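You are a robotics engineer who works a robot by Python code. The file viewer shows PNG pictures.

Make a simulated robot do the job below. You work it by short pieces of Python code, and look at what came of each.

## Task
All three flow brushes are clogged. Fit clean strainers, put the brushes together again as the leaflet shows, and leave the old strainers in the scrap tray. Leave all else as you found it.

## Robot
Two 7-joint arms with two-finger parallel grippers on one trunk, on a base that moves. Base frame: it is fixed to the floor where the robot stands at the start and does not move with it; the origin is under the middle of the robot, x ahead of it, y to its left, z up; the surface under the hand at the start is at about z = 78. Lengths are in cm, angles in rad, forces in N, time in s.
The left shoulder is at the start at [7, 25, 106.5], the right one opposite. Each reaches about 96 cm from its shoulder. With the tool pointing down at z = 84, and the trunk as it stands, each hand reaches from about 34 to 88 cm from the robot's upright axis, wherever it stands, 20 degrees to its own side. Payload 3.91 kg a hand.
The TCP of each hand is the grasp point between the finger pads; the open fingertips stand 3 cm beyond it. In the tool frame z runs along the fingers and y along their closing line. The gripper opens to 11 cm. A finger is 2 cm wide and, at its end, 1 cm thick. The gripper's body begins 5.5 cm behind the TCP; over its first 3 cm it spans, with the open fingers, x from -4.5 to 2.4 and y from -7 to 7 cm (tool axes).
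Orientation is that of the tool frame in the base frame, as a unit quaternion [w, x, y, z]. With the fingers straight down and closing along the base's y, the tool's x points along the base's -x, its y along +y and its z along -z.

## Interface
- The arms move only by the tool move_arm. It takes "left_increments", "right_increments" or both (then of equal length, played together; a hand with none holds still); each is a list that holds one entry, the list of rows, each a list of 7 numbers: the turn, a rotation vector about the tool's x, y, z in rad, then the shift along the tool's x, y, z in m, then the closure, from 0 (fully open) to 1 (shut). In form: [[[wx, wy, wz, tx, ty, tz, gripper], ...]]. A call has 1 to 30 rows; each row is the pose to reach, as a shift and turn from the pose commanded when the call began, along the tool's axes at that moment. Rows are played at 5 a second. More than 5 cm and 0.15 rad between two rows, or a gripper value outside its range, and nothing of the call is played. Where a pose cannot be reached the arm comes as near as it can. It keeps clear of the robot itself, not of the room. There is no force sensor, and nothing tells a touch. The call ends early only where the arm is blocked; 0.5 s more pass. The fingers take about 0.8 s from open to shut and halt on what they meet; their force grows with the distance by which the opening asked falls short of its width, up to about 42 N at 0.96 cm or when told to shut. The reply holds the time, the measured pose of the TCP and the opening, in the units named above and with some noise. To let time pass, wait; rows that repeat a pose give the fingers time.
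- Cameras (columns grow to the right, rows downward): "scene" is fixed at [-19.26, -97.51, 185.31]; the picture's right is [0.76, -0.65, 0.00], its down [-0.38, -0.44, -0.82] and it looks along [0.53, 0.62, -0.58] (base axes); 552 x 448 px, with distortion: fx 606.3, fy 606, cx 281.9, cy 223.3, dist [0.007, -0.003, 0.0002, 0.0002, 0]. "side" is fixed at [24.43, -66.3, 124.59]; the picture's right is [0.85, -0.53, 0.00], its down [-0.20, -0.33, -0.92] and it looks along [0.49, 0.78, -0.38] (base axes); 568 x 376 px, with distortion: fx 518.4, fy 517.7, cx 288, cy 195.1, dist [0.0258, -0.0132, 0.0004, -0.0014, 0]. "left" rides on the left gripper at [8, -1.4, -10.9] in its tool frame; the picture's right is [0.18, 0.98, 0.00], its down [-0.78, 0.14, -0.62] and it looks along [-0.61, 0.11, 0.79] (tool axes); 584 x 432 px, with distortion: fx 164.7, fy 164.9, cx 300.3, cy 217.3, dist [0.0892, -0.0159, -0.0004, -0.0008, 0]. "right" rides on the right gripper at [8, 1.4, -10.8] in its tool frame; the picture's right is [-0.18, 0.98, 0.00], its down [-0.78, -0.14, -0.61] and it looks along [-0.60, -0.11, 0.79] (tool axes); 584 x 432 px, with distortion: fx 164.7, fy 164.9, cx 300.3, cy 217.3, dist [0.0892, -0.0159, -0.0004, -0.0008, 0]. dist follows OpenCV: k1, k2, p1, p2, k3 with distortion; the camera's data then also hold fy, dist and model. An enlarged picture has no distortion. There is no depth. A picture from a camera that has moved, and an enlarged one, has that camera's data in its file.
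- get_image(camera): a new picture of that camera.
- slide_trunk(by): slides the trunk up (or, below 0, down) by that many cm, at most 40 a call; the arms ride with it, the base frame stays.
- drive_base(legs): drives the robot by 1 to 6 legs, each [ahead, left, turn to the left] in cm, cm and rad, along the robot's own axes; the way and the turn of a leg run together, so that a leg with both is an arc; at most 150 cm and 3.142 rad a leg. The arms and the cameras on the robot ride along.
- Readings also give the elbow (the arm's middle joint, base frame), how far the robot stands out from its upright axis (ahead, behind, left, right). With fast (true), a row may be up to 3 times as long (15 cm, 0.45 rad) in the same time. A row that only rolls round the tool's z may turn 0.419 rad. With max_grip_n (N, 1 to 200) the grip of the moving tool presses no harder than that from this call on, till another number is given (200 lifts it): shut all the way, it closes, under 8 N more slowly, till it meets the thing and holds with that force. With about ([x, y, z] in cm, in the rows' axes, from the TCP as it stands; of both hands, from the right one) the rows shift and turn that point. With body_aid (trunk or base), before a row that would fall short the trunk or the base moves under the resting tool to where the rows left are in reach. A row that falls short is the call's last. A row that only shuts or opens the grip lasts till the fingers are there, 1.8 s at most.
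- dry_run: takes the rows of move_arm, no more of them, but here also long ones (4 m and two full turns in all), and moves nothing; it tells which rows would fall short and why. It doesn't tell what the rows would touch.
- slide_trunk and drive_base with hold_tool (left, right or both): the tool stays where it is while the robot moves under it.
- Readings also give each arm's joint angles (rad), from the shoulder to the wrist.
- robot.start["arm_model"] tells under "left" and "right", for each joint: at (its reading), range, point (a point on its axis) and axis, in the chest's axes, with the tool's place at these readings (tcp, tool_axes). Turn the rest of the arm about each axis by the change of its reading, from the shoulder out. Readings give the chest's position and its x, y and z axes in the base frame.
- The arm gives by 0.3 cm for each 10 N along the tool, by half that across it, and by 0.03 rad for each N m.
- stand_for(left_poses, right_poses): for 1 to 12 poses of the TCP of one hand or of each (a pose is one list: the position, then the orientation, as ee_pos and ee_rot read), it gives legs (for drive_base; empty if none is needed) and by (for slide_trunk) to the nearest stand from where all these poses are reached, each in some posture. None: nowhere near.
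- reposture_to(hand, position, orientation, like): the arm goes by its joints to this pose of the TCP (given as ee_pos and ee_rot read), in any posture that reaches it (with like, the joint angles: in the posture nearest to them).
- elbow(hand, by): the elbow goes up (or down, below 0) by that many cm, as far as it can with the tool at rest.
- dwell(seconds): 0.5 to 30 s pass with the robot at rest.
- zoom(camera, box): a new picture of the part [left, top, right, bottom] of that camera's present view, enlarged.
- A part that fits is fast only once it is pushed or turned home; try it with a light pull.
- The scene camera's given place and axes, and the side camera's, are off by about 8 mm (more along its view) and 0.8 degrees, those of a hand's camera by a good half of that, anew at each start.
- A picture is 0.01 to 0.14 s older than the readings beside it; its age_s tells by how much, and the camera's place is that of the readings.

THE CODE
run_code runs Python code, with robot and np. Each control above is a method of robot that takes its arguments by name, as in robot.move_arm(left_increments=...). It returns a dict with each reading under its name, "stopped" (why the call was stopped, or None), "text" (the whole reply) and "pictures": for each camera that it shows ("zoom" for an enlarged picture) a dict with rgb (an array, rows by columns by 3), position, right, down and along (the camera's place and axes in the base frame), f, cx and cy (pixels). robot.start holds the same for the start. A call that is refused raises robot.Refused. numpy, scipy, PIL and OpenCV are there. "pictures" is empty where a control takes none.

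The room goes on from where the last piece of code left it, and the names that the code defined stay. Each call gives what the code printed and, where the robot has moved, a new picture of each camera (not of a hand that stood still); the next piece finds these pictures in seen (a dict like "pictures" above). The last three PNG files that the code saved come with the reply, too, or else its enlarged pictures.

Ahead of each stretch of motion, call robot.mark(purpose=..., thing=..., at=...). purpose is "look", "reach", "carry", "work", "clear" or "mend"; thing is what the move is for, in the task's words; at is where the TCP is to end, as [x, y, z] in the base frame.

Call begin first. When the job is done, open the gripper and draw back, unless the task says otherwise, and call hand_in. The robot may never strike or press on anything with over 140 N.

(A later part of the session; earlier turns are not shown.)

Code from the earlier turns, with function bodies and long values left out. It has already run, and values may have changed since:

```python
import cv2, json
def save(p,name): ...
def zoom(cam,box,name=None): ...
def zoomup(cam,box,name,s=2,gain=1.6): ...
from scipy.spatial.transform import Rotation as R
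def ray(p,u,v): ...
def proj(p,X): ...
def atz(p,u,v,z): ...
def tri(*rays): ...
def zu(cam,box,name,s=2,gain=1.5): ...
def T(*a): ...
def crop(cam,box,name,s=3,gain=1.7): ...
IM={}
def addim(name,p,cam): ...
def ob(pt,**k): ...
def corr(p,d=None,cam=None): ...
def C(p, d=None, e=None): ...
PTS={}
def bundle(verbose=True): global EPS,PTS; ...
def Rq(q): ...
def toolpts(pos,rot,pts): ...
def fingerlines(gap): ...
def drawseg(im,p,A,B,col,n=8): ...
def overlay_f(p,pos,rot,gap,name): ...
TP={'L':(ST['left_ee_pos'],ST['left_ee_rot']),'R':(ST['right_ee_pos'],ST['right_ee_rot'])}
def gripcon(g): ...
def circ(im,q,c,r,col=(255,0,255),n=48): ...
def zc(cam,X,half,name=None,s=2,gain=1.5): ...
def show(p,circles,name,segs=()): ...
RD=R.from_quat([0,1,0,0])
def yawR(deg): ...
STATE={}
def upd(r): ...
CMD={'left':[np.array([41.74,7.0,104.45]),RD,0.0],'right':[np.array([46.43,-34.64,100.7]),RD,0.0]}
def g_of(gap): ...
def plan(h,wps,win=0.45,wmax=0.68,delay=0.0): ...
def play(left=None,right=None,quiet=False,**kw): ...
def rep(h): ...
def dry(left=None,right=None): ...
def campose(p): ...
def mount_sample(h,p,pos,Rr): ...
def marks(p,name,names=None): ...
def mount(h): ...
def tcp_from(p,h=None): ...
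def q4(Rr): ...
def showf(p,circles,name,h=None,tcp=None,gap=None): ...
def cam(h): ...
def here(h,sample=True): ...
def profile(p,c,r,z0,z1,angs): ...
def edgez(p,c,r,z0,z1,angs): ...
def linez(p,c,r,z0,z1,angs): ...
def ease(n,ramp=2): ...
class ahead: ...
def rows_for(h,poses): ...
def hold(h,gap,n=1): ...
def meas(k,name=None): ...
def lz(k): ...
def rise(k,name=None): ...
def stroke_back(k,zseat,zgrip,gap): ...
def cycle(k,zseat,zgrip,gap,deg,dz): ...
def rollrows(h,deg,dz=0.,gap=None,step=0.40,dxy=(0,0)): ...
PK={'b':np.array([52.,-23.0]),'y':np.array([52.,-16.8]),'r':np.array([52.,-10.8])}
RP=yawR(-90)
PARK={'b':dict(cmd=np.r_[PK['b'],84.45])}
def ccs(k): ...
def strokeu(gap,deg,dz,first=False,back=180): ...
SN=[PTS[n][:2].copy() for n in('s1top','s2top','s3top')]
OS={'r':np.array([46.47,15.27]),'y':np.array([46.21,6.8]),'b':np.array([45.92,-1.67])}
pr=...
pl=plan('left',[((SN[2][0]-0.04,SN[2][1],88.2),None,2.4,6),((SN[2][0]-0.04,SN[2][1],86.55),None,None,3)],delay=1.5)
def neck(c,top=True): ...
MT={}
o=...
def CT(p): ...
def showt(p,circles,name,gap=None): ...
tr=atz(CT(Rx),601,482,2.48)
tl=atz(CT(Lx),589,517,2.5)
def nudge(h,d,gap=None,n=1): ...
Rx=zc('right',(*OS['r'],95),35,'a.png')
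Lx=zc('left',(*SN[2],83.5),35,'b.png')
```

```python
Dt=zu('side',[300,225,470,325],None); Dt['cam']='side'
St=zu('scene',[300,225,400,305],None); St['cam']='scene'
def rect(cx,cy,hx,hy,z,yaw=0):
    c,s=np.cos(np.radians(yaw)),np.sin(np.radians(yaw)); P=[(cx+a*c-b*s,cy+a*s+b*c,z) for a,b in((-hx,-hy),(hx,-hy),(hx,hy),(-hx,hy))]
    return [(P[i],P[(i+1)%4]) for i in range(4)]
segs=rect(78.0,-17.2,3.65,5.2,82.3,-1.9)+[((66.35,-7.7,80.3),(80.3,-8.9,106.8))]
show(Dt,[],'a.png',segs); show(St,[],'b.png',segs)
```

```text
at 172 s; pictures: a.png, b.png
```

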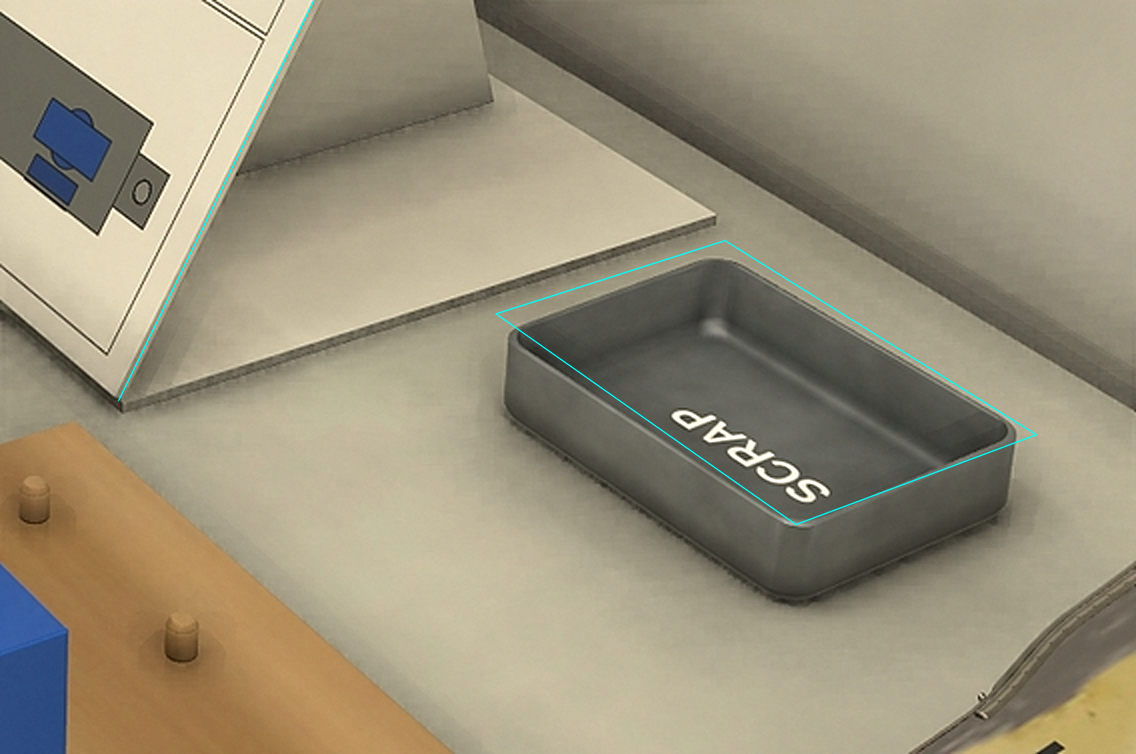

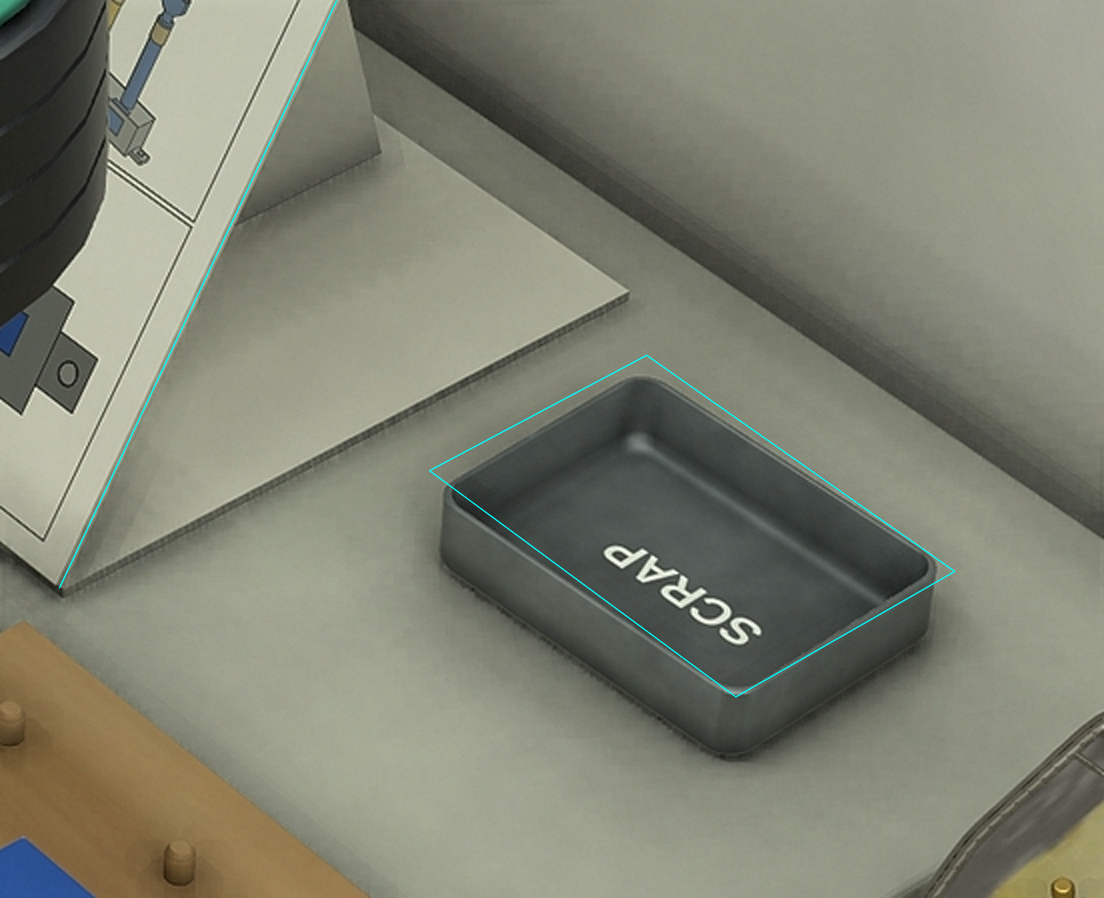

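```python
RTILT=R.from_euler('y',-40,degrees=True)*RD; print(RTILT.as_matrix())
def to_tray(y,dxy=(0,0)):
    c=CMD['right'][0][:2]+dxy
    return plan('right',[((*c,102.2),None,None,3),((*c,103.6),None,None,8),((56,-6,103),None,None,20),((66,y-0.8,97),R.from_euler('y',-25,degrees=True)*RD,None,20),((74.3,y,89),RTILT,None,16),((75.6,y,85.8),None,None,6)],win=0.4)
def to_barrel(k,delay,o=(0,0)):
    c=OS[k]+o; s=CMD['left'][0]
    return plan('left',[((*s[:2],92),None,None,10),((49,max(c[1]+7,20),103.5),None,None,18),((*c,104),None,None,15),((*c,101.8),None,None,4)],delay=delay)
pr=to_tray(-17.3,(0,0.05)); pl=to_barrel('r',1.2,(-0.04,0))
print(np.round([np.linalg.norm(a[0]-b[0]) for a,b in zip(pl,pr)],0))
dry(pl,pr)
```

```text
[[-0.77  0.    0.64]
 [ 0.    1.    0.  ]
 [-0.64  0.   -0.77]]
[24. 25. 25. 25. 26. 26. 28. 30. 32. 33. 34. 34. 35. 37. 38. 40. 41. 42. 43. 44. 45.]
24 rows: every row is in reach
at 172 s; pictures: scene, side
```

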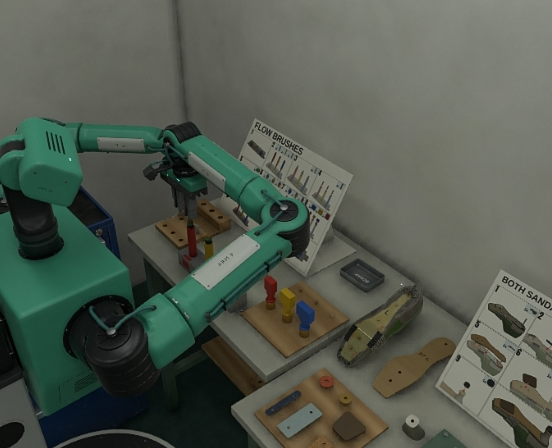

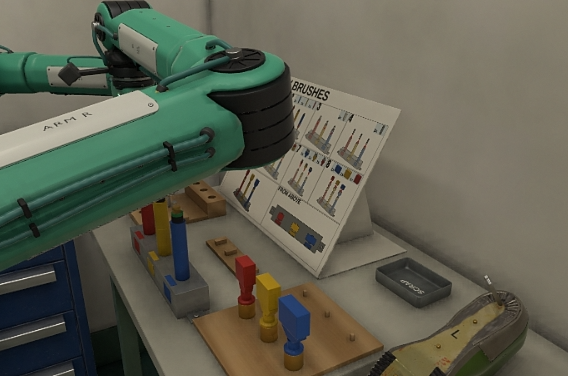

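```python
robot.mark(purpose='carry',thing='old strainer to the scrap tray; clean strainer to the red barrel',at=[75.6,-17.3,85.8])
play(pl,pr)
here('left'); here('right')
Rx=zc('right',(78,-17.5,81),70,'a.png')
Lx=zc('left',(*OS['r'],95.3),35,'b.png')
Sx=zc('scene',(*OS['r'],95.3),20,'c.png')
```

```text
left pos [ 46.61  15.45 102.03] minus cmd [0.18 0.18 0.23] rot err deg [ 0.11  0.11 -0.11] gap 1.07 q [ 1.84  0.74 -1.47  2.07 -1.26  1.72 -1.78] elbow [ 36.67  50.55 115.39]
right pos [ 75.5  -17.26  85.97] minus cmd [-0.1   0.04  0.17] rot err deg [-0.08  0.01  0.22] gap 1.05 q [ 1.5   0.62 -1.62  1.59 -2.26  1.13 -1.99] elbow [ 40.78 -46.67 104.28]
left cam tcp [ 46.45  15.33 101.99] minus cmd [0.02 0.06 0.19] rot err [ 0.    0.14 -0.17] gap 1.07
right cam tcp [ 75.69 -17.48  86.  ] minus cmd [ 0.09 -0.18  0.2 ] rot err [-0.11 -0.06  0.11] gap 1.05
at 177 s; pictures: scene, right, left, side, a.png, b.png, c.png
```

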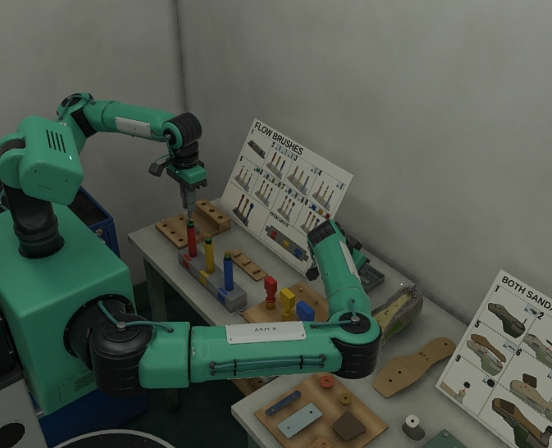

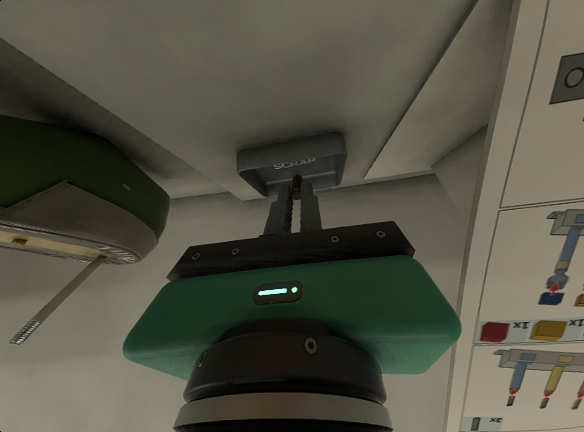

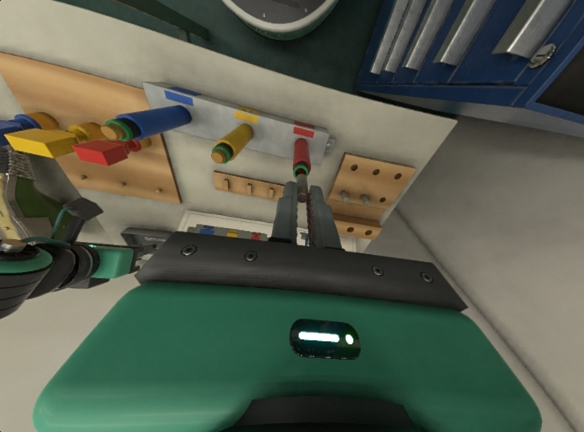

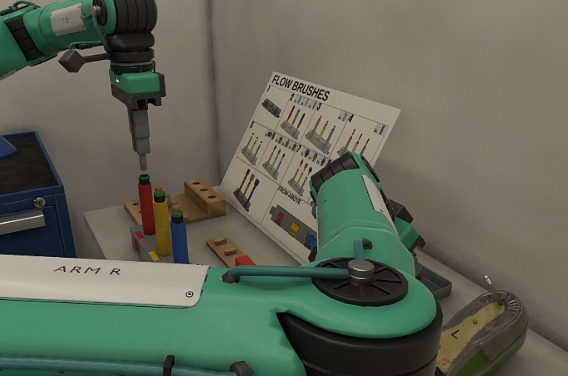

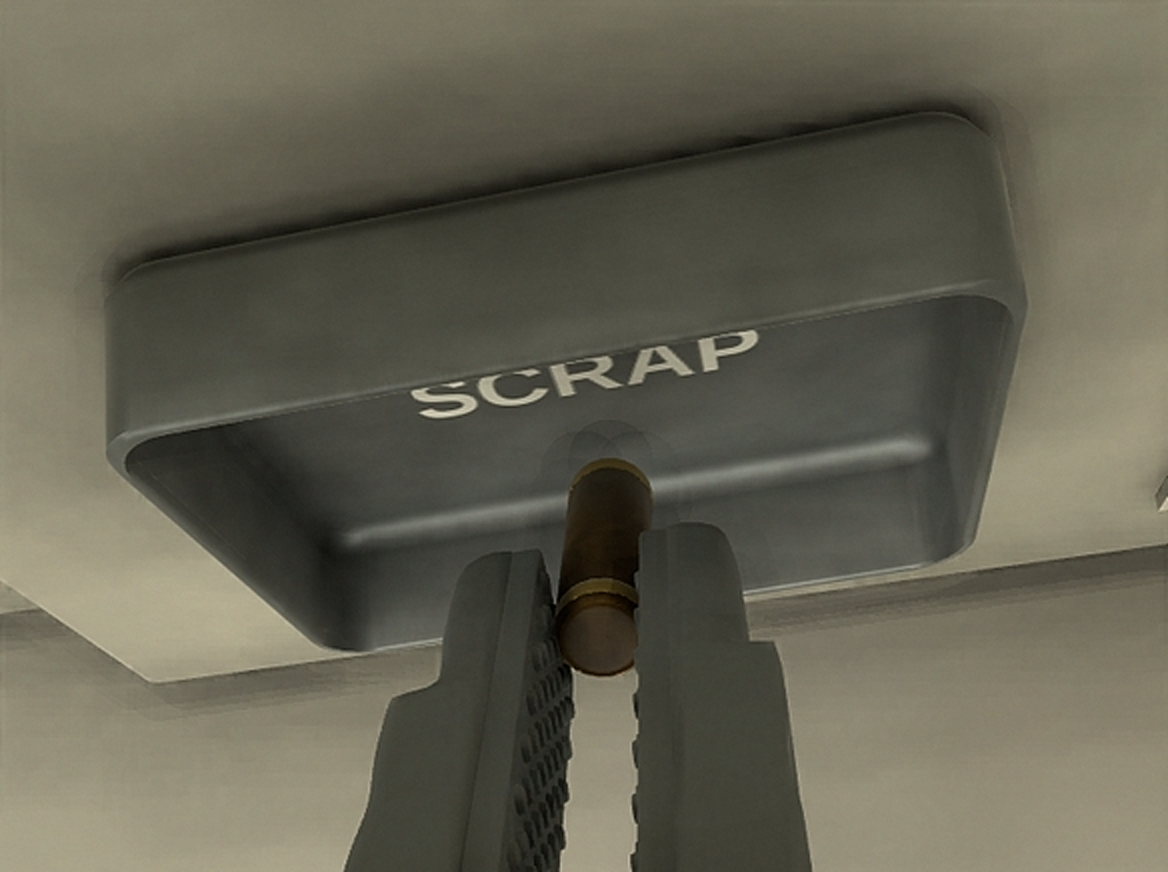

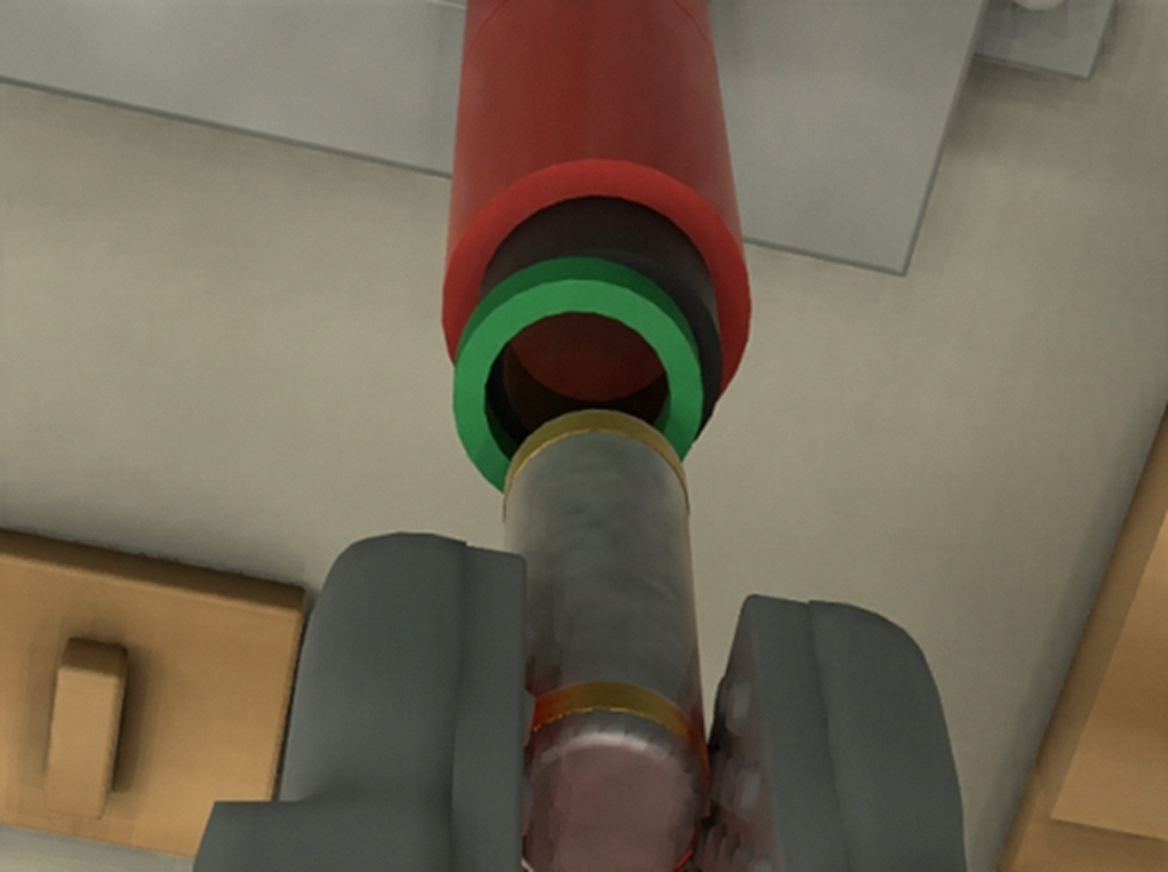

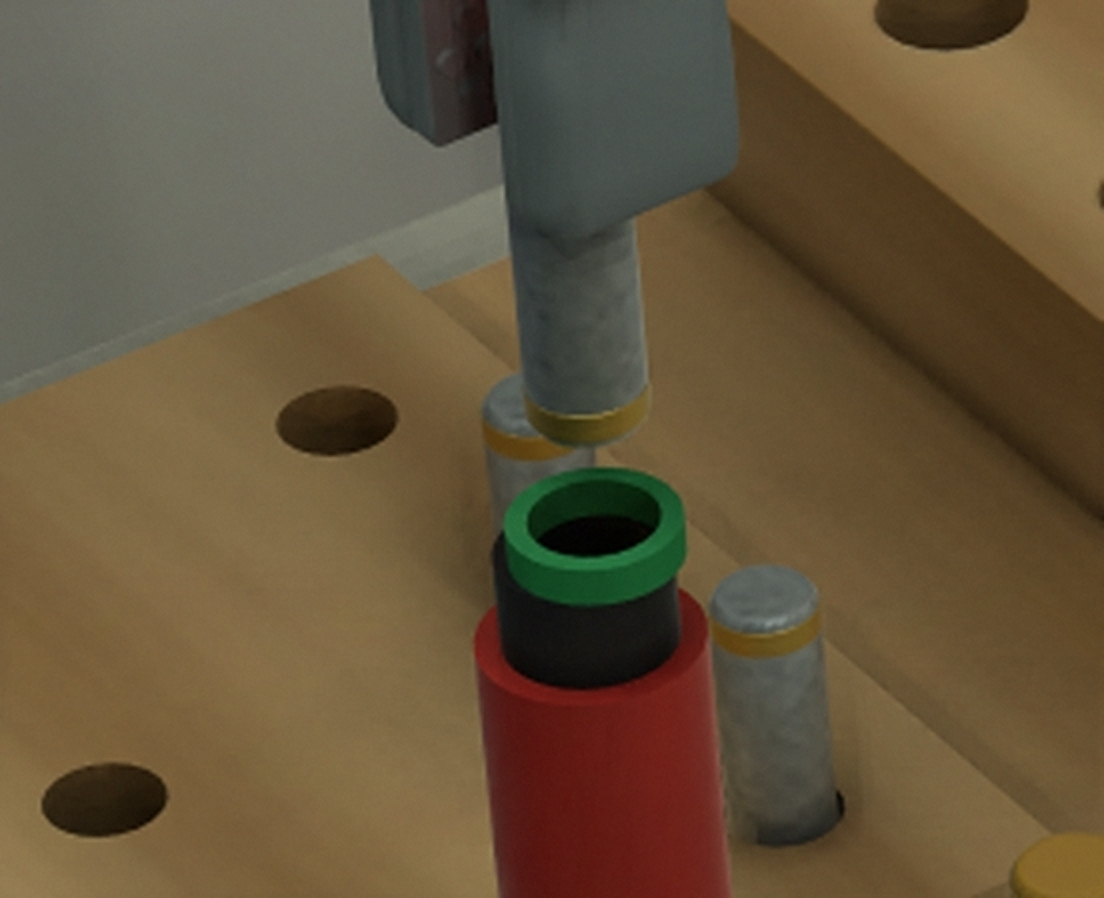

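```python
Dx=zc('side',(*OS['r'],95.3),20,'a.png')
def ringmask(p):
    f=p['rgb'].astype(float); return (f[...,1]>f[...,0]*1.5+8)&(f[...,1]>f[...,2]*1.2)
def lateral(p,u,v):
    # vertical plane through the camera and this pixel: (normal, offset)
    o,d=ray(C(p),u,v); n=np.array([d[1],-d[0]]); n/=np.linalg.norm(n); return n,n@o[:2]
def xy(*a):
    L=[lateral(a[i],*a[i+1]) for i in range(0,len(a),2)]
    A=np.array([l[0] for l in L]); b=np.array([l[1] for l in L]); x=np.linalg.lstsq(A,b,rcond=None)[0]; return x,A@x-b
print('ring',xy(Lx,(578.5,398),Sx,(594.5,518)),T(C(Lx),(578.5,398),C(Sx),(594.5,518)))
print('shoulder',xy(Lx,(596.5,305),Sx,(592.5,642)),T(C(Lx),(596.5,305),C(Sx),(592.5,642)))
print('band',xy(Lx,(596.5,500),Sx,(588.5,400)),T(C(Lx),(596.5,500),C(Sx),(588.5,400)))
```

```text
ring (array([46.55, 15.21]), array([-0.,  0.])) (array([46.51, 15.19, 94.65]), [0.03, 0.03])
shoulder (array([46.48, 15.34]), array([0., 0.])) (array([46.42, 15.31, 93.19]), [0.04, 0.04])
band (array([46.68, 15.34]), array([-0., -0.])) (array([46.65, 15.33, 95.86]), [0.02, 0.02])
at 177 s; pictures: a.png
```

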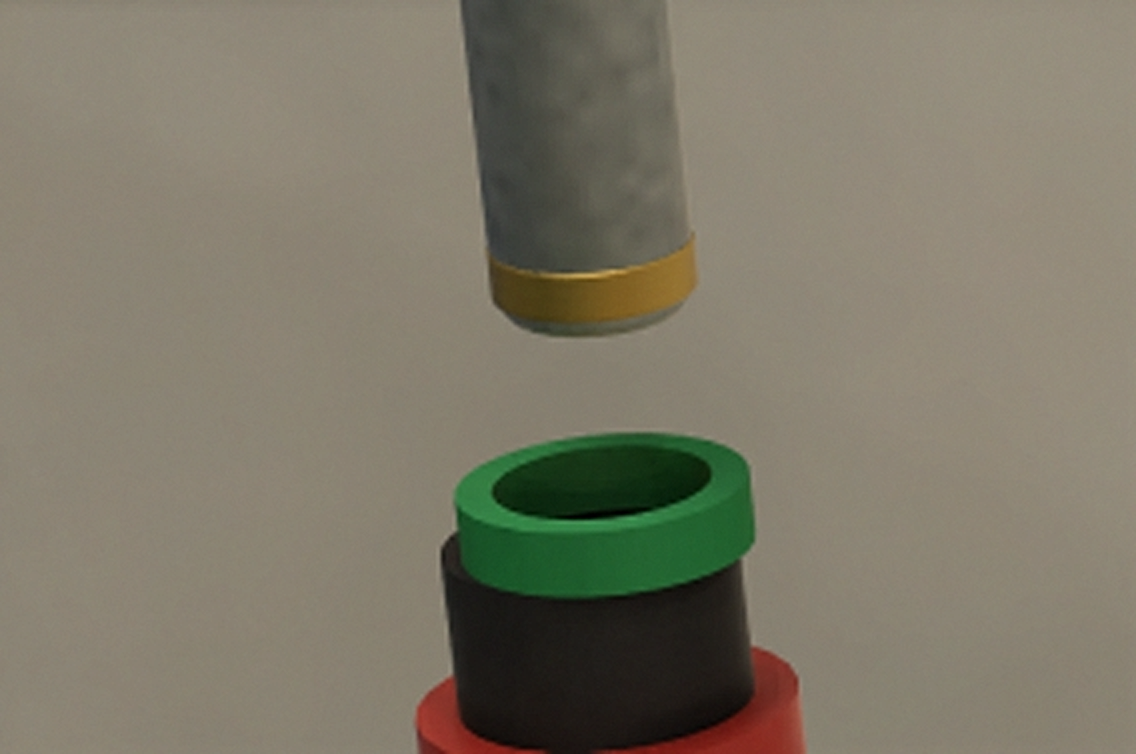

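```python
rg=xy(Lx,(578.5,398),Sx,(594.5,518),Dx,(602,482)); sh=xy(Lx,(596.5,305),Sx,(592.5,642),Dx,(607,700)); bd=xy(Lx,(596.5,500),Sx,(588.5,400),Dx,(593.5,270))
with np.printoptions(precision=3): print(rg,sh,bd); print('to ring',rg[0]-bd[0],'to bore',sh[0]-bd[0])
def zat(p,u,v,c):
    o,d=ray(C(p),u,v); t=(np.array(c)-o[:2])@d[:2]/(d[:2]@d[:2]); return (o+t*d)[2]
print('ring top z',zat(Dx,602,482,rg[0]),'strainer end z',zat(Dx,594,305,bd[0]),'shoulder',zat(Dx,607,700,sh[0]))
print('tilt',xy(Lx,(613,800),Dx,(565,5))[0]-xy(Lx,(596.5,500),Dx,(593.5,270))[0], zat(Dx,565,5,bd[0]))
```

```text
(array([46.546, 15.207]), array([ 0.001, -0.002,  0.002])) (array([46.47 , 15.335]), array([ 0.002, -0.006,  0.005])) (array([46.675, 15.34 ]), array([ 0.002, -0.005,  0.004]))
to ring [-0.128 -0.133] to bore [-0.204 -0.005]
ring top z 94.7083354398033 strainer end z 95.74729798643682 shoulder 93.31009029984264
tilt [0.02 0.05] 97.5918103839325
at 177 s; pictures: none, as the robot has not moved
```

```python
def azc(p,mask,ref,trim=0.0):
    q=C(p); v,u=np.nonzero(mask)
    d=np.outer((u-q['cx'])/q['f'],q['right'])+np.outer((v-q['cy'])/q['f'],q['down'])+q['along']
    r0=np.array(ref[:2])-q['position'][:2]; D=np.linalg.norm(r0); r0/=D
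    a=np.arctan2(r0[0]*d[:,1]-r0[1]*d[:,0],d[:,:2]@r0); a.sort(); k=min(3,len(a)//4)
    lo,hi=a[k],a[-1-k]; m=(lo+hi)/2; dd=np.array([r0[0]*np.cos(m)-r0[1]*np.sin(m),r0[0]*np.sin(m)+r0[1]*np.cos(m)])
    n=np.array([dd[1],-dd[0]]); return n,n@q['position'][:2],2*D*np.sin((hi-lo)/2)
def region(p,c,r,z0,z1):
    t=np.linspace(0,2*np.pi,40); P=np.concatenate([np.stack([c[0]+r*np.cos(t),c[1]+r*np.sin(t),0*t+z],1) for z in(z0,z1)])
    m=np.zeros(p['rgb'].shape[:2],np.uint8); cv2.fillConvexPoly(m,cv2.convexHull(np.round(proj(C(p),P)).astype(np.int32)),1); return m>0
def biggest(m):
    n,lab,st,_=cv2.connectedComponentsWithStats(m.astype(np.uint8)); 
    return lab==(1+np.argmax(st[1:,4])) if n>1 else m
def blur(p): return cv2.GaussianBlur(p['rgb'].astype(np.float32),(0,0),1.0)
def gmask(p):
    f=blur(p); return (f[...,1]-f[...,0]>22)&(f[...,1]-f[...,2]>12)
def bmask(p):
    f=blur(p); return (f[...,0]-f[...,2]>0.36*f[...,0])&(f[...,0]>50)&(f[...,1]>0.62*f[...,0])&(f[...,1]<1.0*f[...,0])
def solve(L):
    A=np.array([l[0] for l in L]); b=np.array([l[1] for l in L]); x=np.linalg.lstsq(A,b,rcond=None)[0]; return x,A@x-b,np.array([l[2] for l in L])
def align_view(k,cams=('left','side'),save_=True):
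    a=tcp_from(cam('left'))[0]; zb=(a[2]+STATE['left']['p'][2])/2-6.25
    ps=[zc(c,(*OS[k],95.0),35 if c=='left' else 20) for c in cams]; Lr=[];Lb=[]
    for p,n in zip(ps,'abc'):
        g=gmask(p)&region(p,OS[k],1.3,94.2,94.8); b=biggest(bmask(p)&region(p,a[:2],0.9,zb+0.1,zb+0.4))
        Lr.append(azc(p,g,OS[k])); Lb.append(azc(p,b,OS[k]) if b.sum()>20 else Lr[-1])
        im=p['rgb'].copy()
        for m in(g,b): cv2.drawContours(im,cv2.findContours(m.astype(np.uint8),cv2.RETR_LIST,cv2.CHAIN_APPROX_NONE)[0],-1,(255,0,255),1)
        if save_: save(im,n+'.png')
    r_,b_=solve(Lr),solve(Lb)
    with np.printoptions(precision=3): print('ring',r_,'\nband',b_,'\nto ring',r_[0]-b_[0],'end z about',round(zb,2))
    return r_[0],b_[0],ps
_=align_view('r',save_=False)
robot.mark(purpose='carry',thing='clean strainer into the red barrel; old strainer into the scrap tray',at=[*OS['r'],97.8])
pr=nudge('right',[0,0,-0.35],n=2); pr+=[(pr[-1][0],pr[-1][1],g_of(g)) for g in(1.5,2.2,2.4)]
play(left=plan('left',[(CMD['left'][0]+[-0.13,-0.13,-0.8],None,None,2)],win=0.3),right=pr)
_=align_view('r')
Rx=zc('right',(78,-17.5,81),70,'c.png')
```

```text
ring (array([46.539, 15.2  ]), array([-0., -0.]), array([1.698, 1.678])) 
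band (array([46.668, 15.334]), array([0., 0.]), array([1.122, 1.154])) 
to ring [-0.129 -0.135] end z about 95.76
left pos [ 46.34  15.23 101.11] minus cmd [0.04 0.09 0.11] rot err deg [ 0.11  0.11 -0.11] gap 1.07 q [ 1.83  0.74 -1.47  2.08 -1.27  1.71 -1.77] elbow [ 36.68  50.47 114.58]
right pos [ 75.6  -17.37  85.59] minus cmd [ 0.   -0.07  0.14] rot err deg [-0.11  0.23 -0.04] gap 2.36 q [ 1.5   0.62 -1.62  1.59 -2.26  1.13 -2.  ] elbow [ 40.74 -46.64 104.01]
ring (array([46.501, 15.062]), array([ 0., -0.]), array([1.66 , 1.677])) 
band (array([46.367, 15.028]), array([-0.,  0.]), array([1.139, 1.157])) 
to ring [0.135 0.033] end z about 94.83
at 179 s; pictures: scene, right, left, side, a.png, b.png, c.png
```

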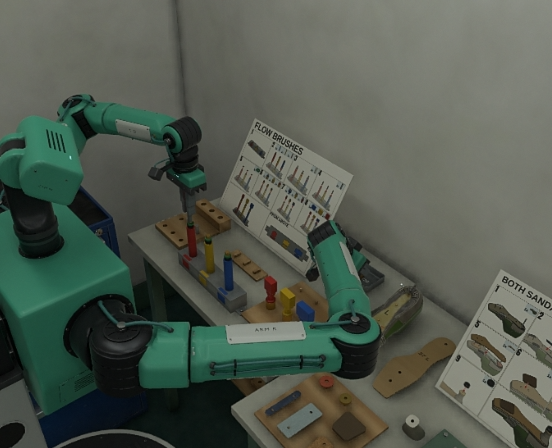

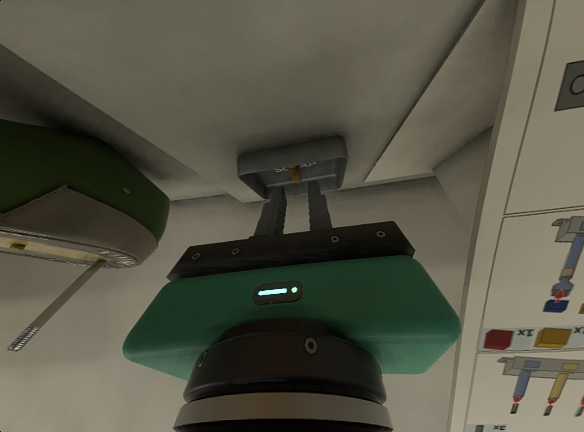

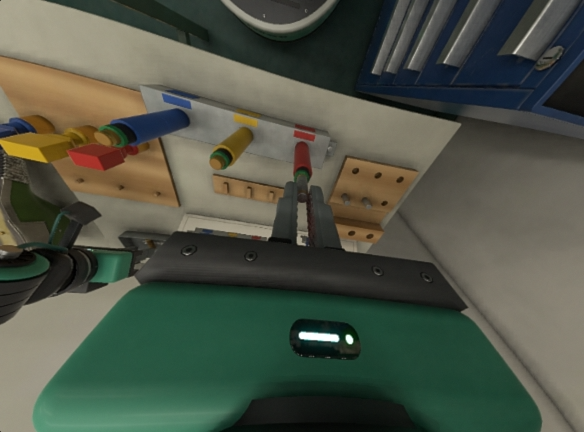

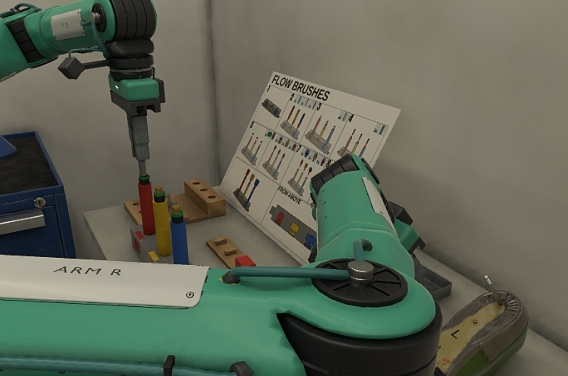

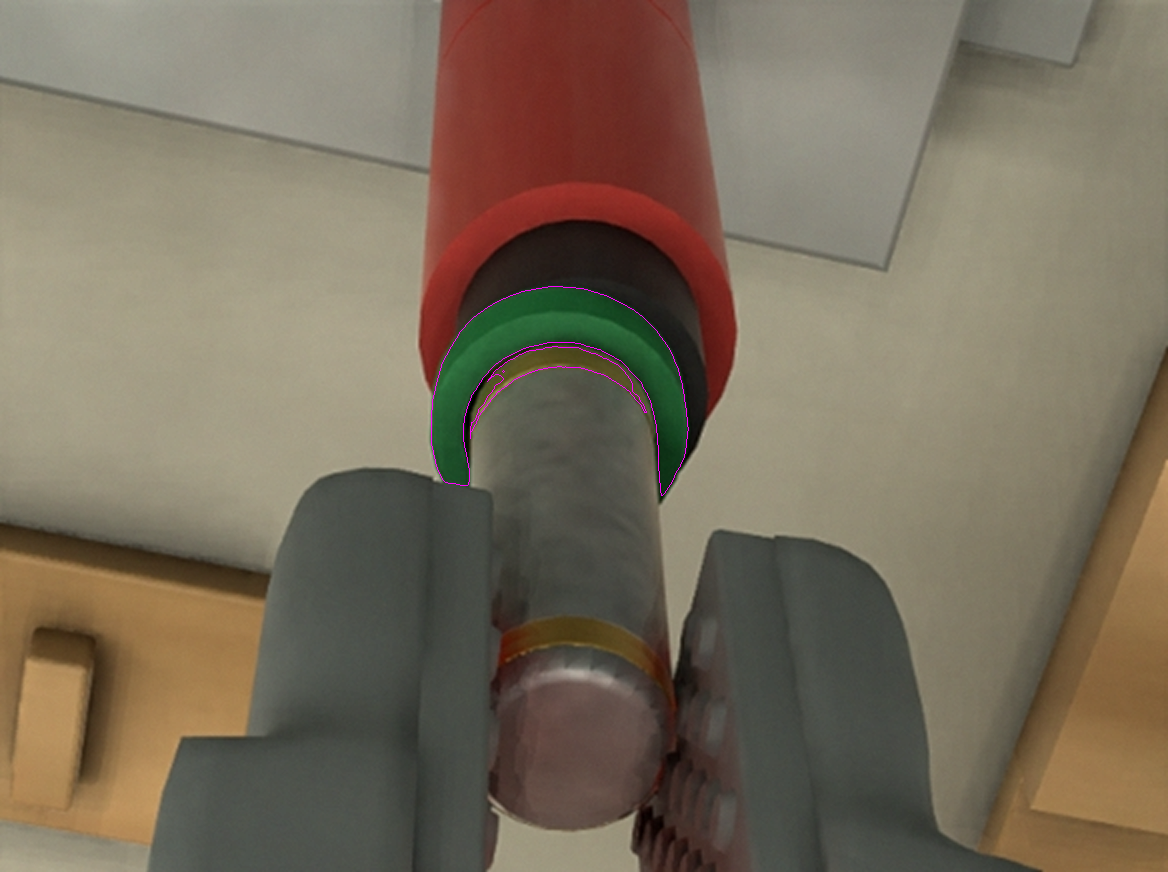

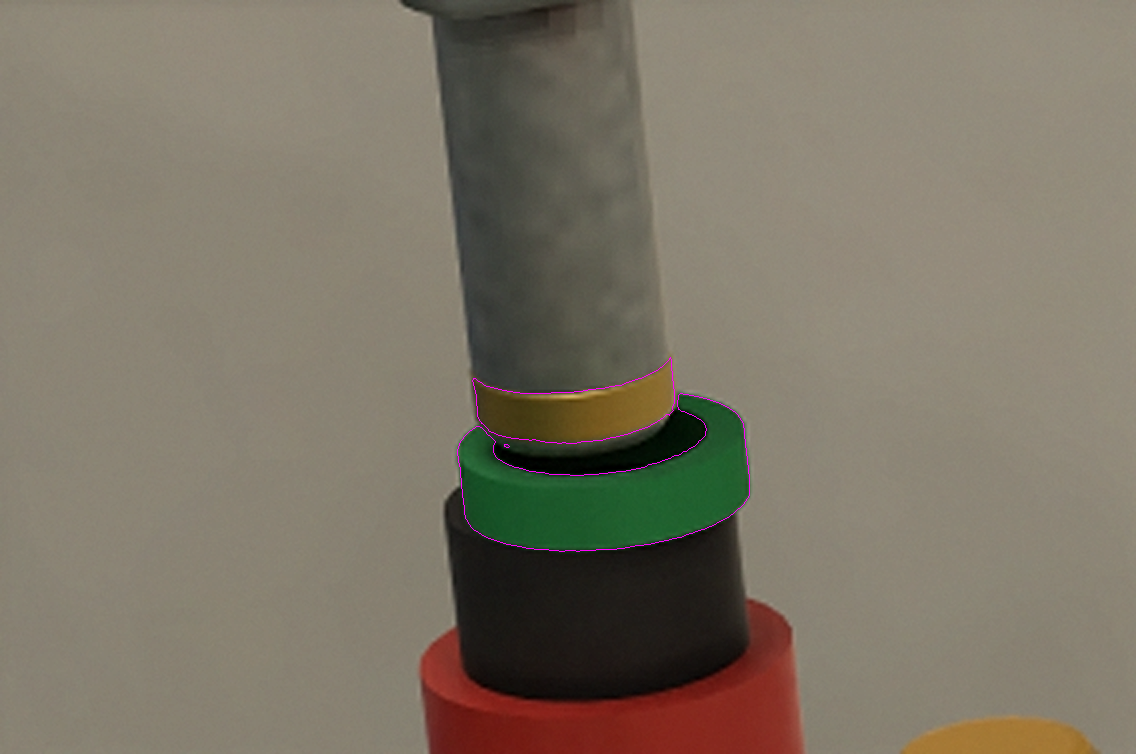

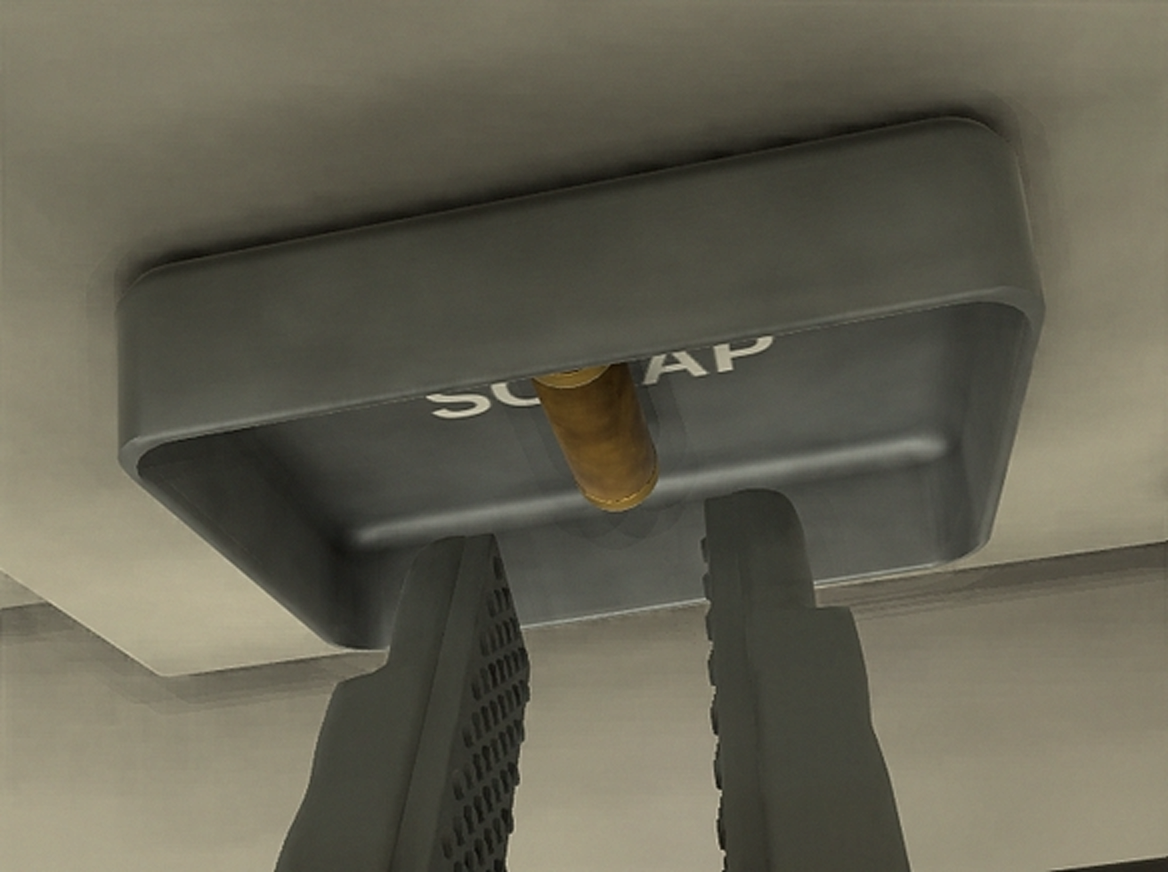

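```python
play(left=nudge('left',[0.12,0.03,0],n=2))
_=align_view('r')
```

```text
left pos [ 46.43  15.22 101.23] minus cmd [0.01 0.05 0.23] rot err deg [ 0.11  0.11 -0.11] gap 1.07 q [ 1.83  0.74 -1.47  2.08 -1.27  1.71 -1.77] elbow [ 36.68  50.47 114.58]
ring (array([46.57 , 15.313]), array([0., 0.]), array([1.681, 1.676])) 
band (array([46.458, 14.957]), array([-0.,  0.]), array([0.513, 1.153])) 
to ring [0.112 0.356] end z about 94.97
at 180 s; pictures: scene, side, a.png, b.png
```

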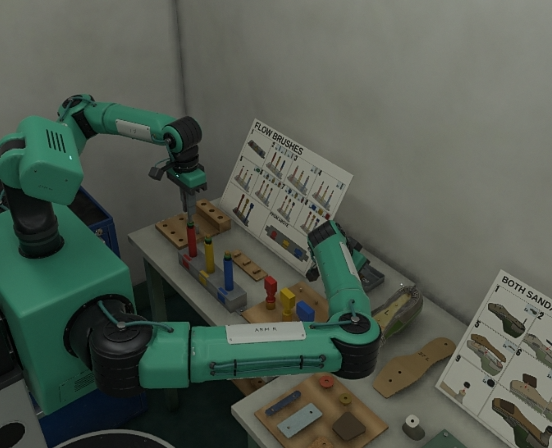

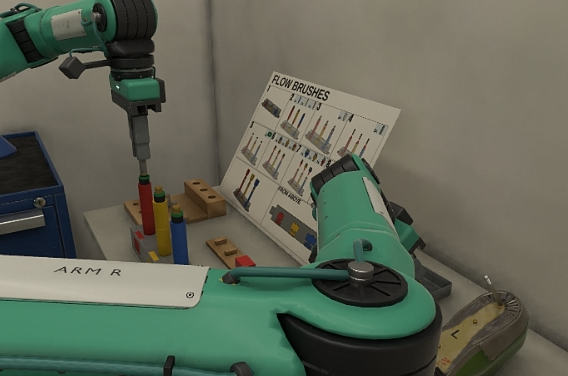

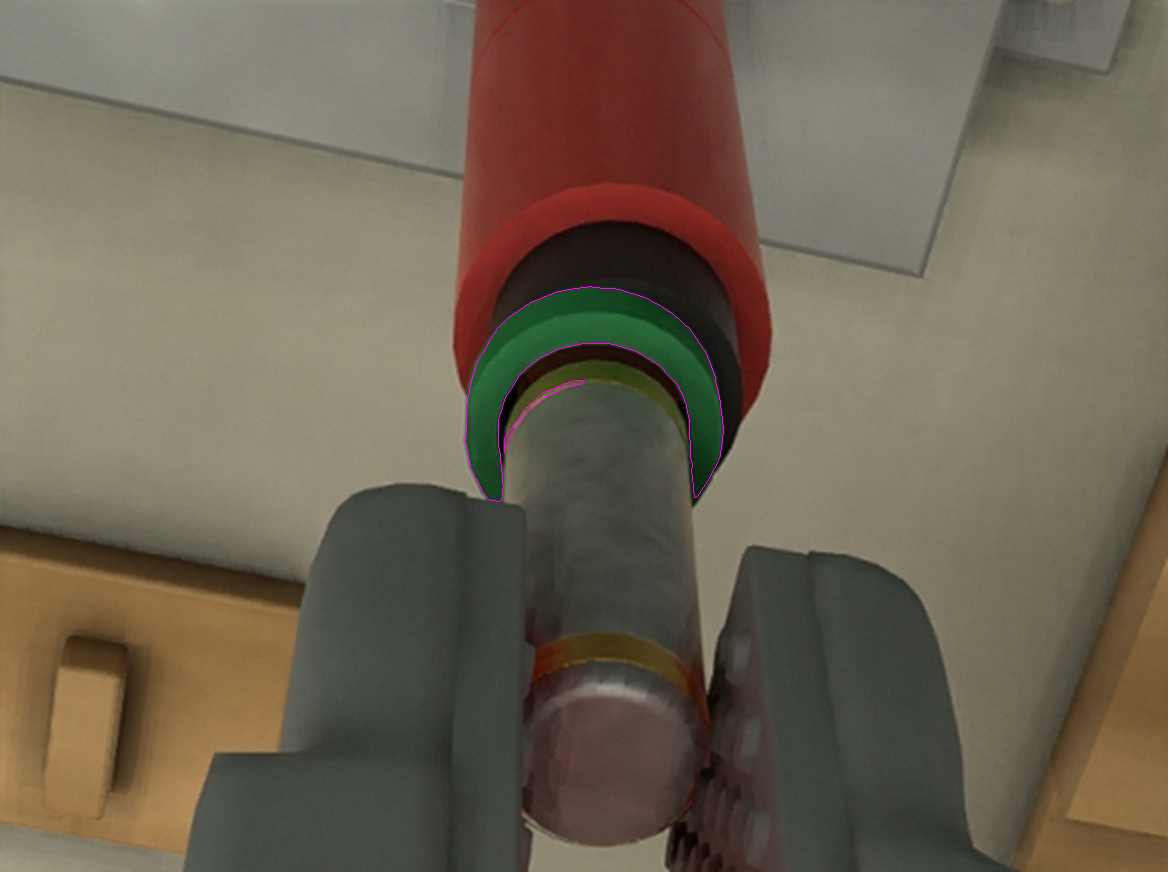

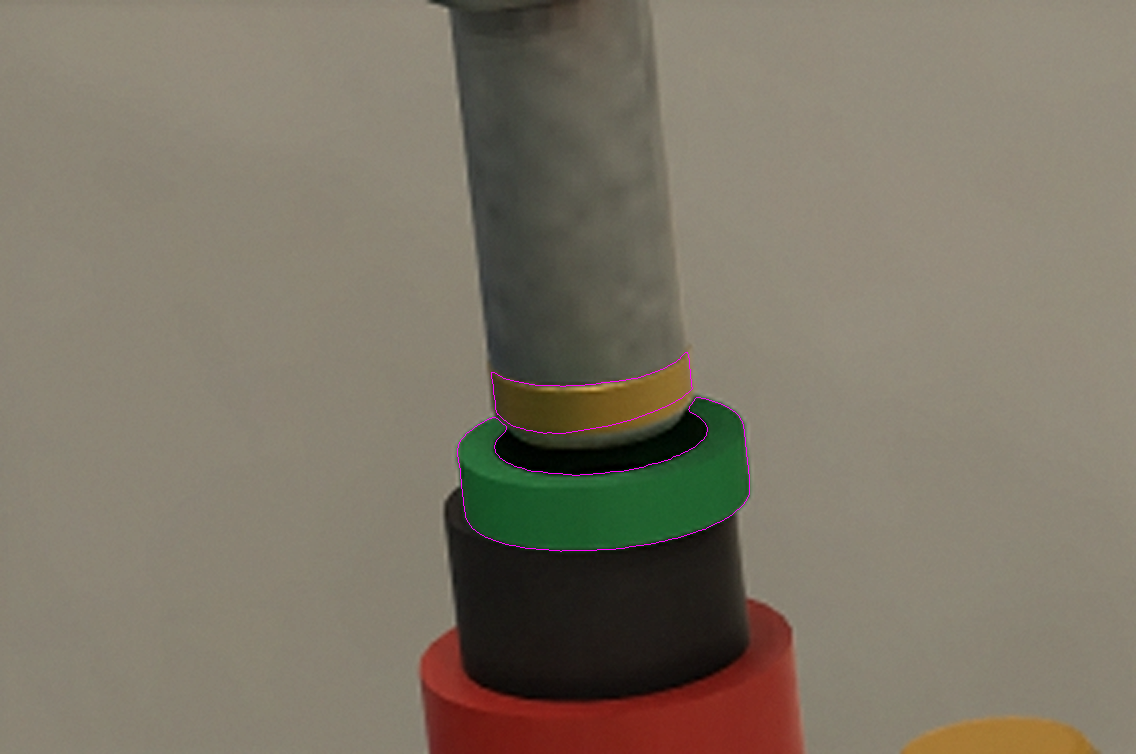

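```python
def look(k,half=20):
    a=zc('left',(*OS[k],95.0),35,'a.png'); b=zc('side',(*OS[k],95.0),half,'b.png'); return a,b
play(left=nudge('left',[0.01,0,-0.45],n=3))
look('r'); Sx=zc('scene',(*OS['r'],95),20,'c.png')
```

```text
left pos [ 46.36  15.2  100.57] minus cmd [-0.07  0.03  0.02] rot err deg [ 0.11  0.11 -0.11] gap 1.07 q [ 1.82  0.74 -1.48  2.09 -1.28  1.71 -1.77] elbow [ 36.91  50.61 114.44]
at 181 s; pictures: scene, left, side, a.png, b.png, c.png
```

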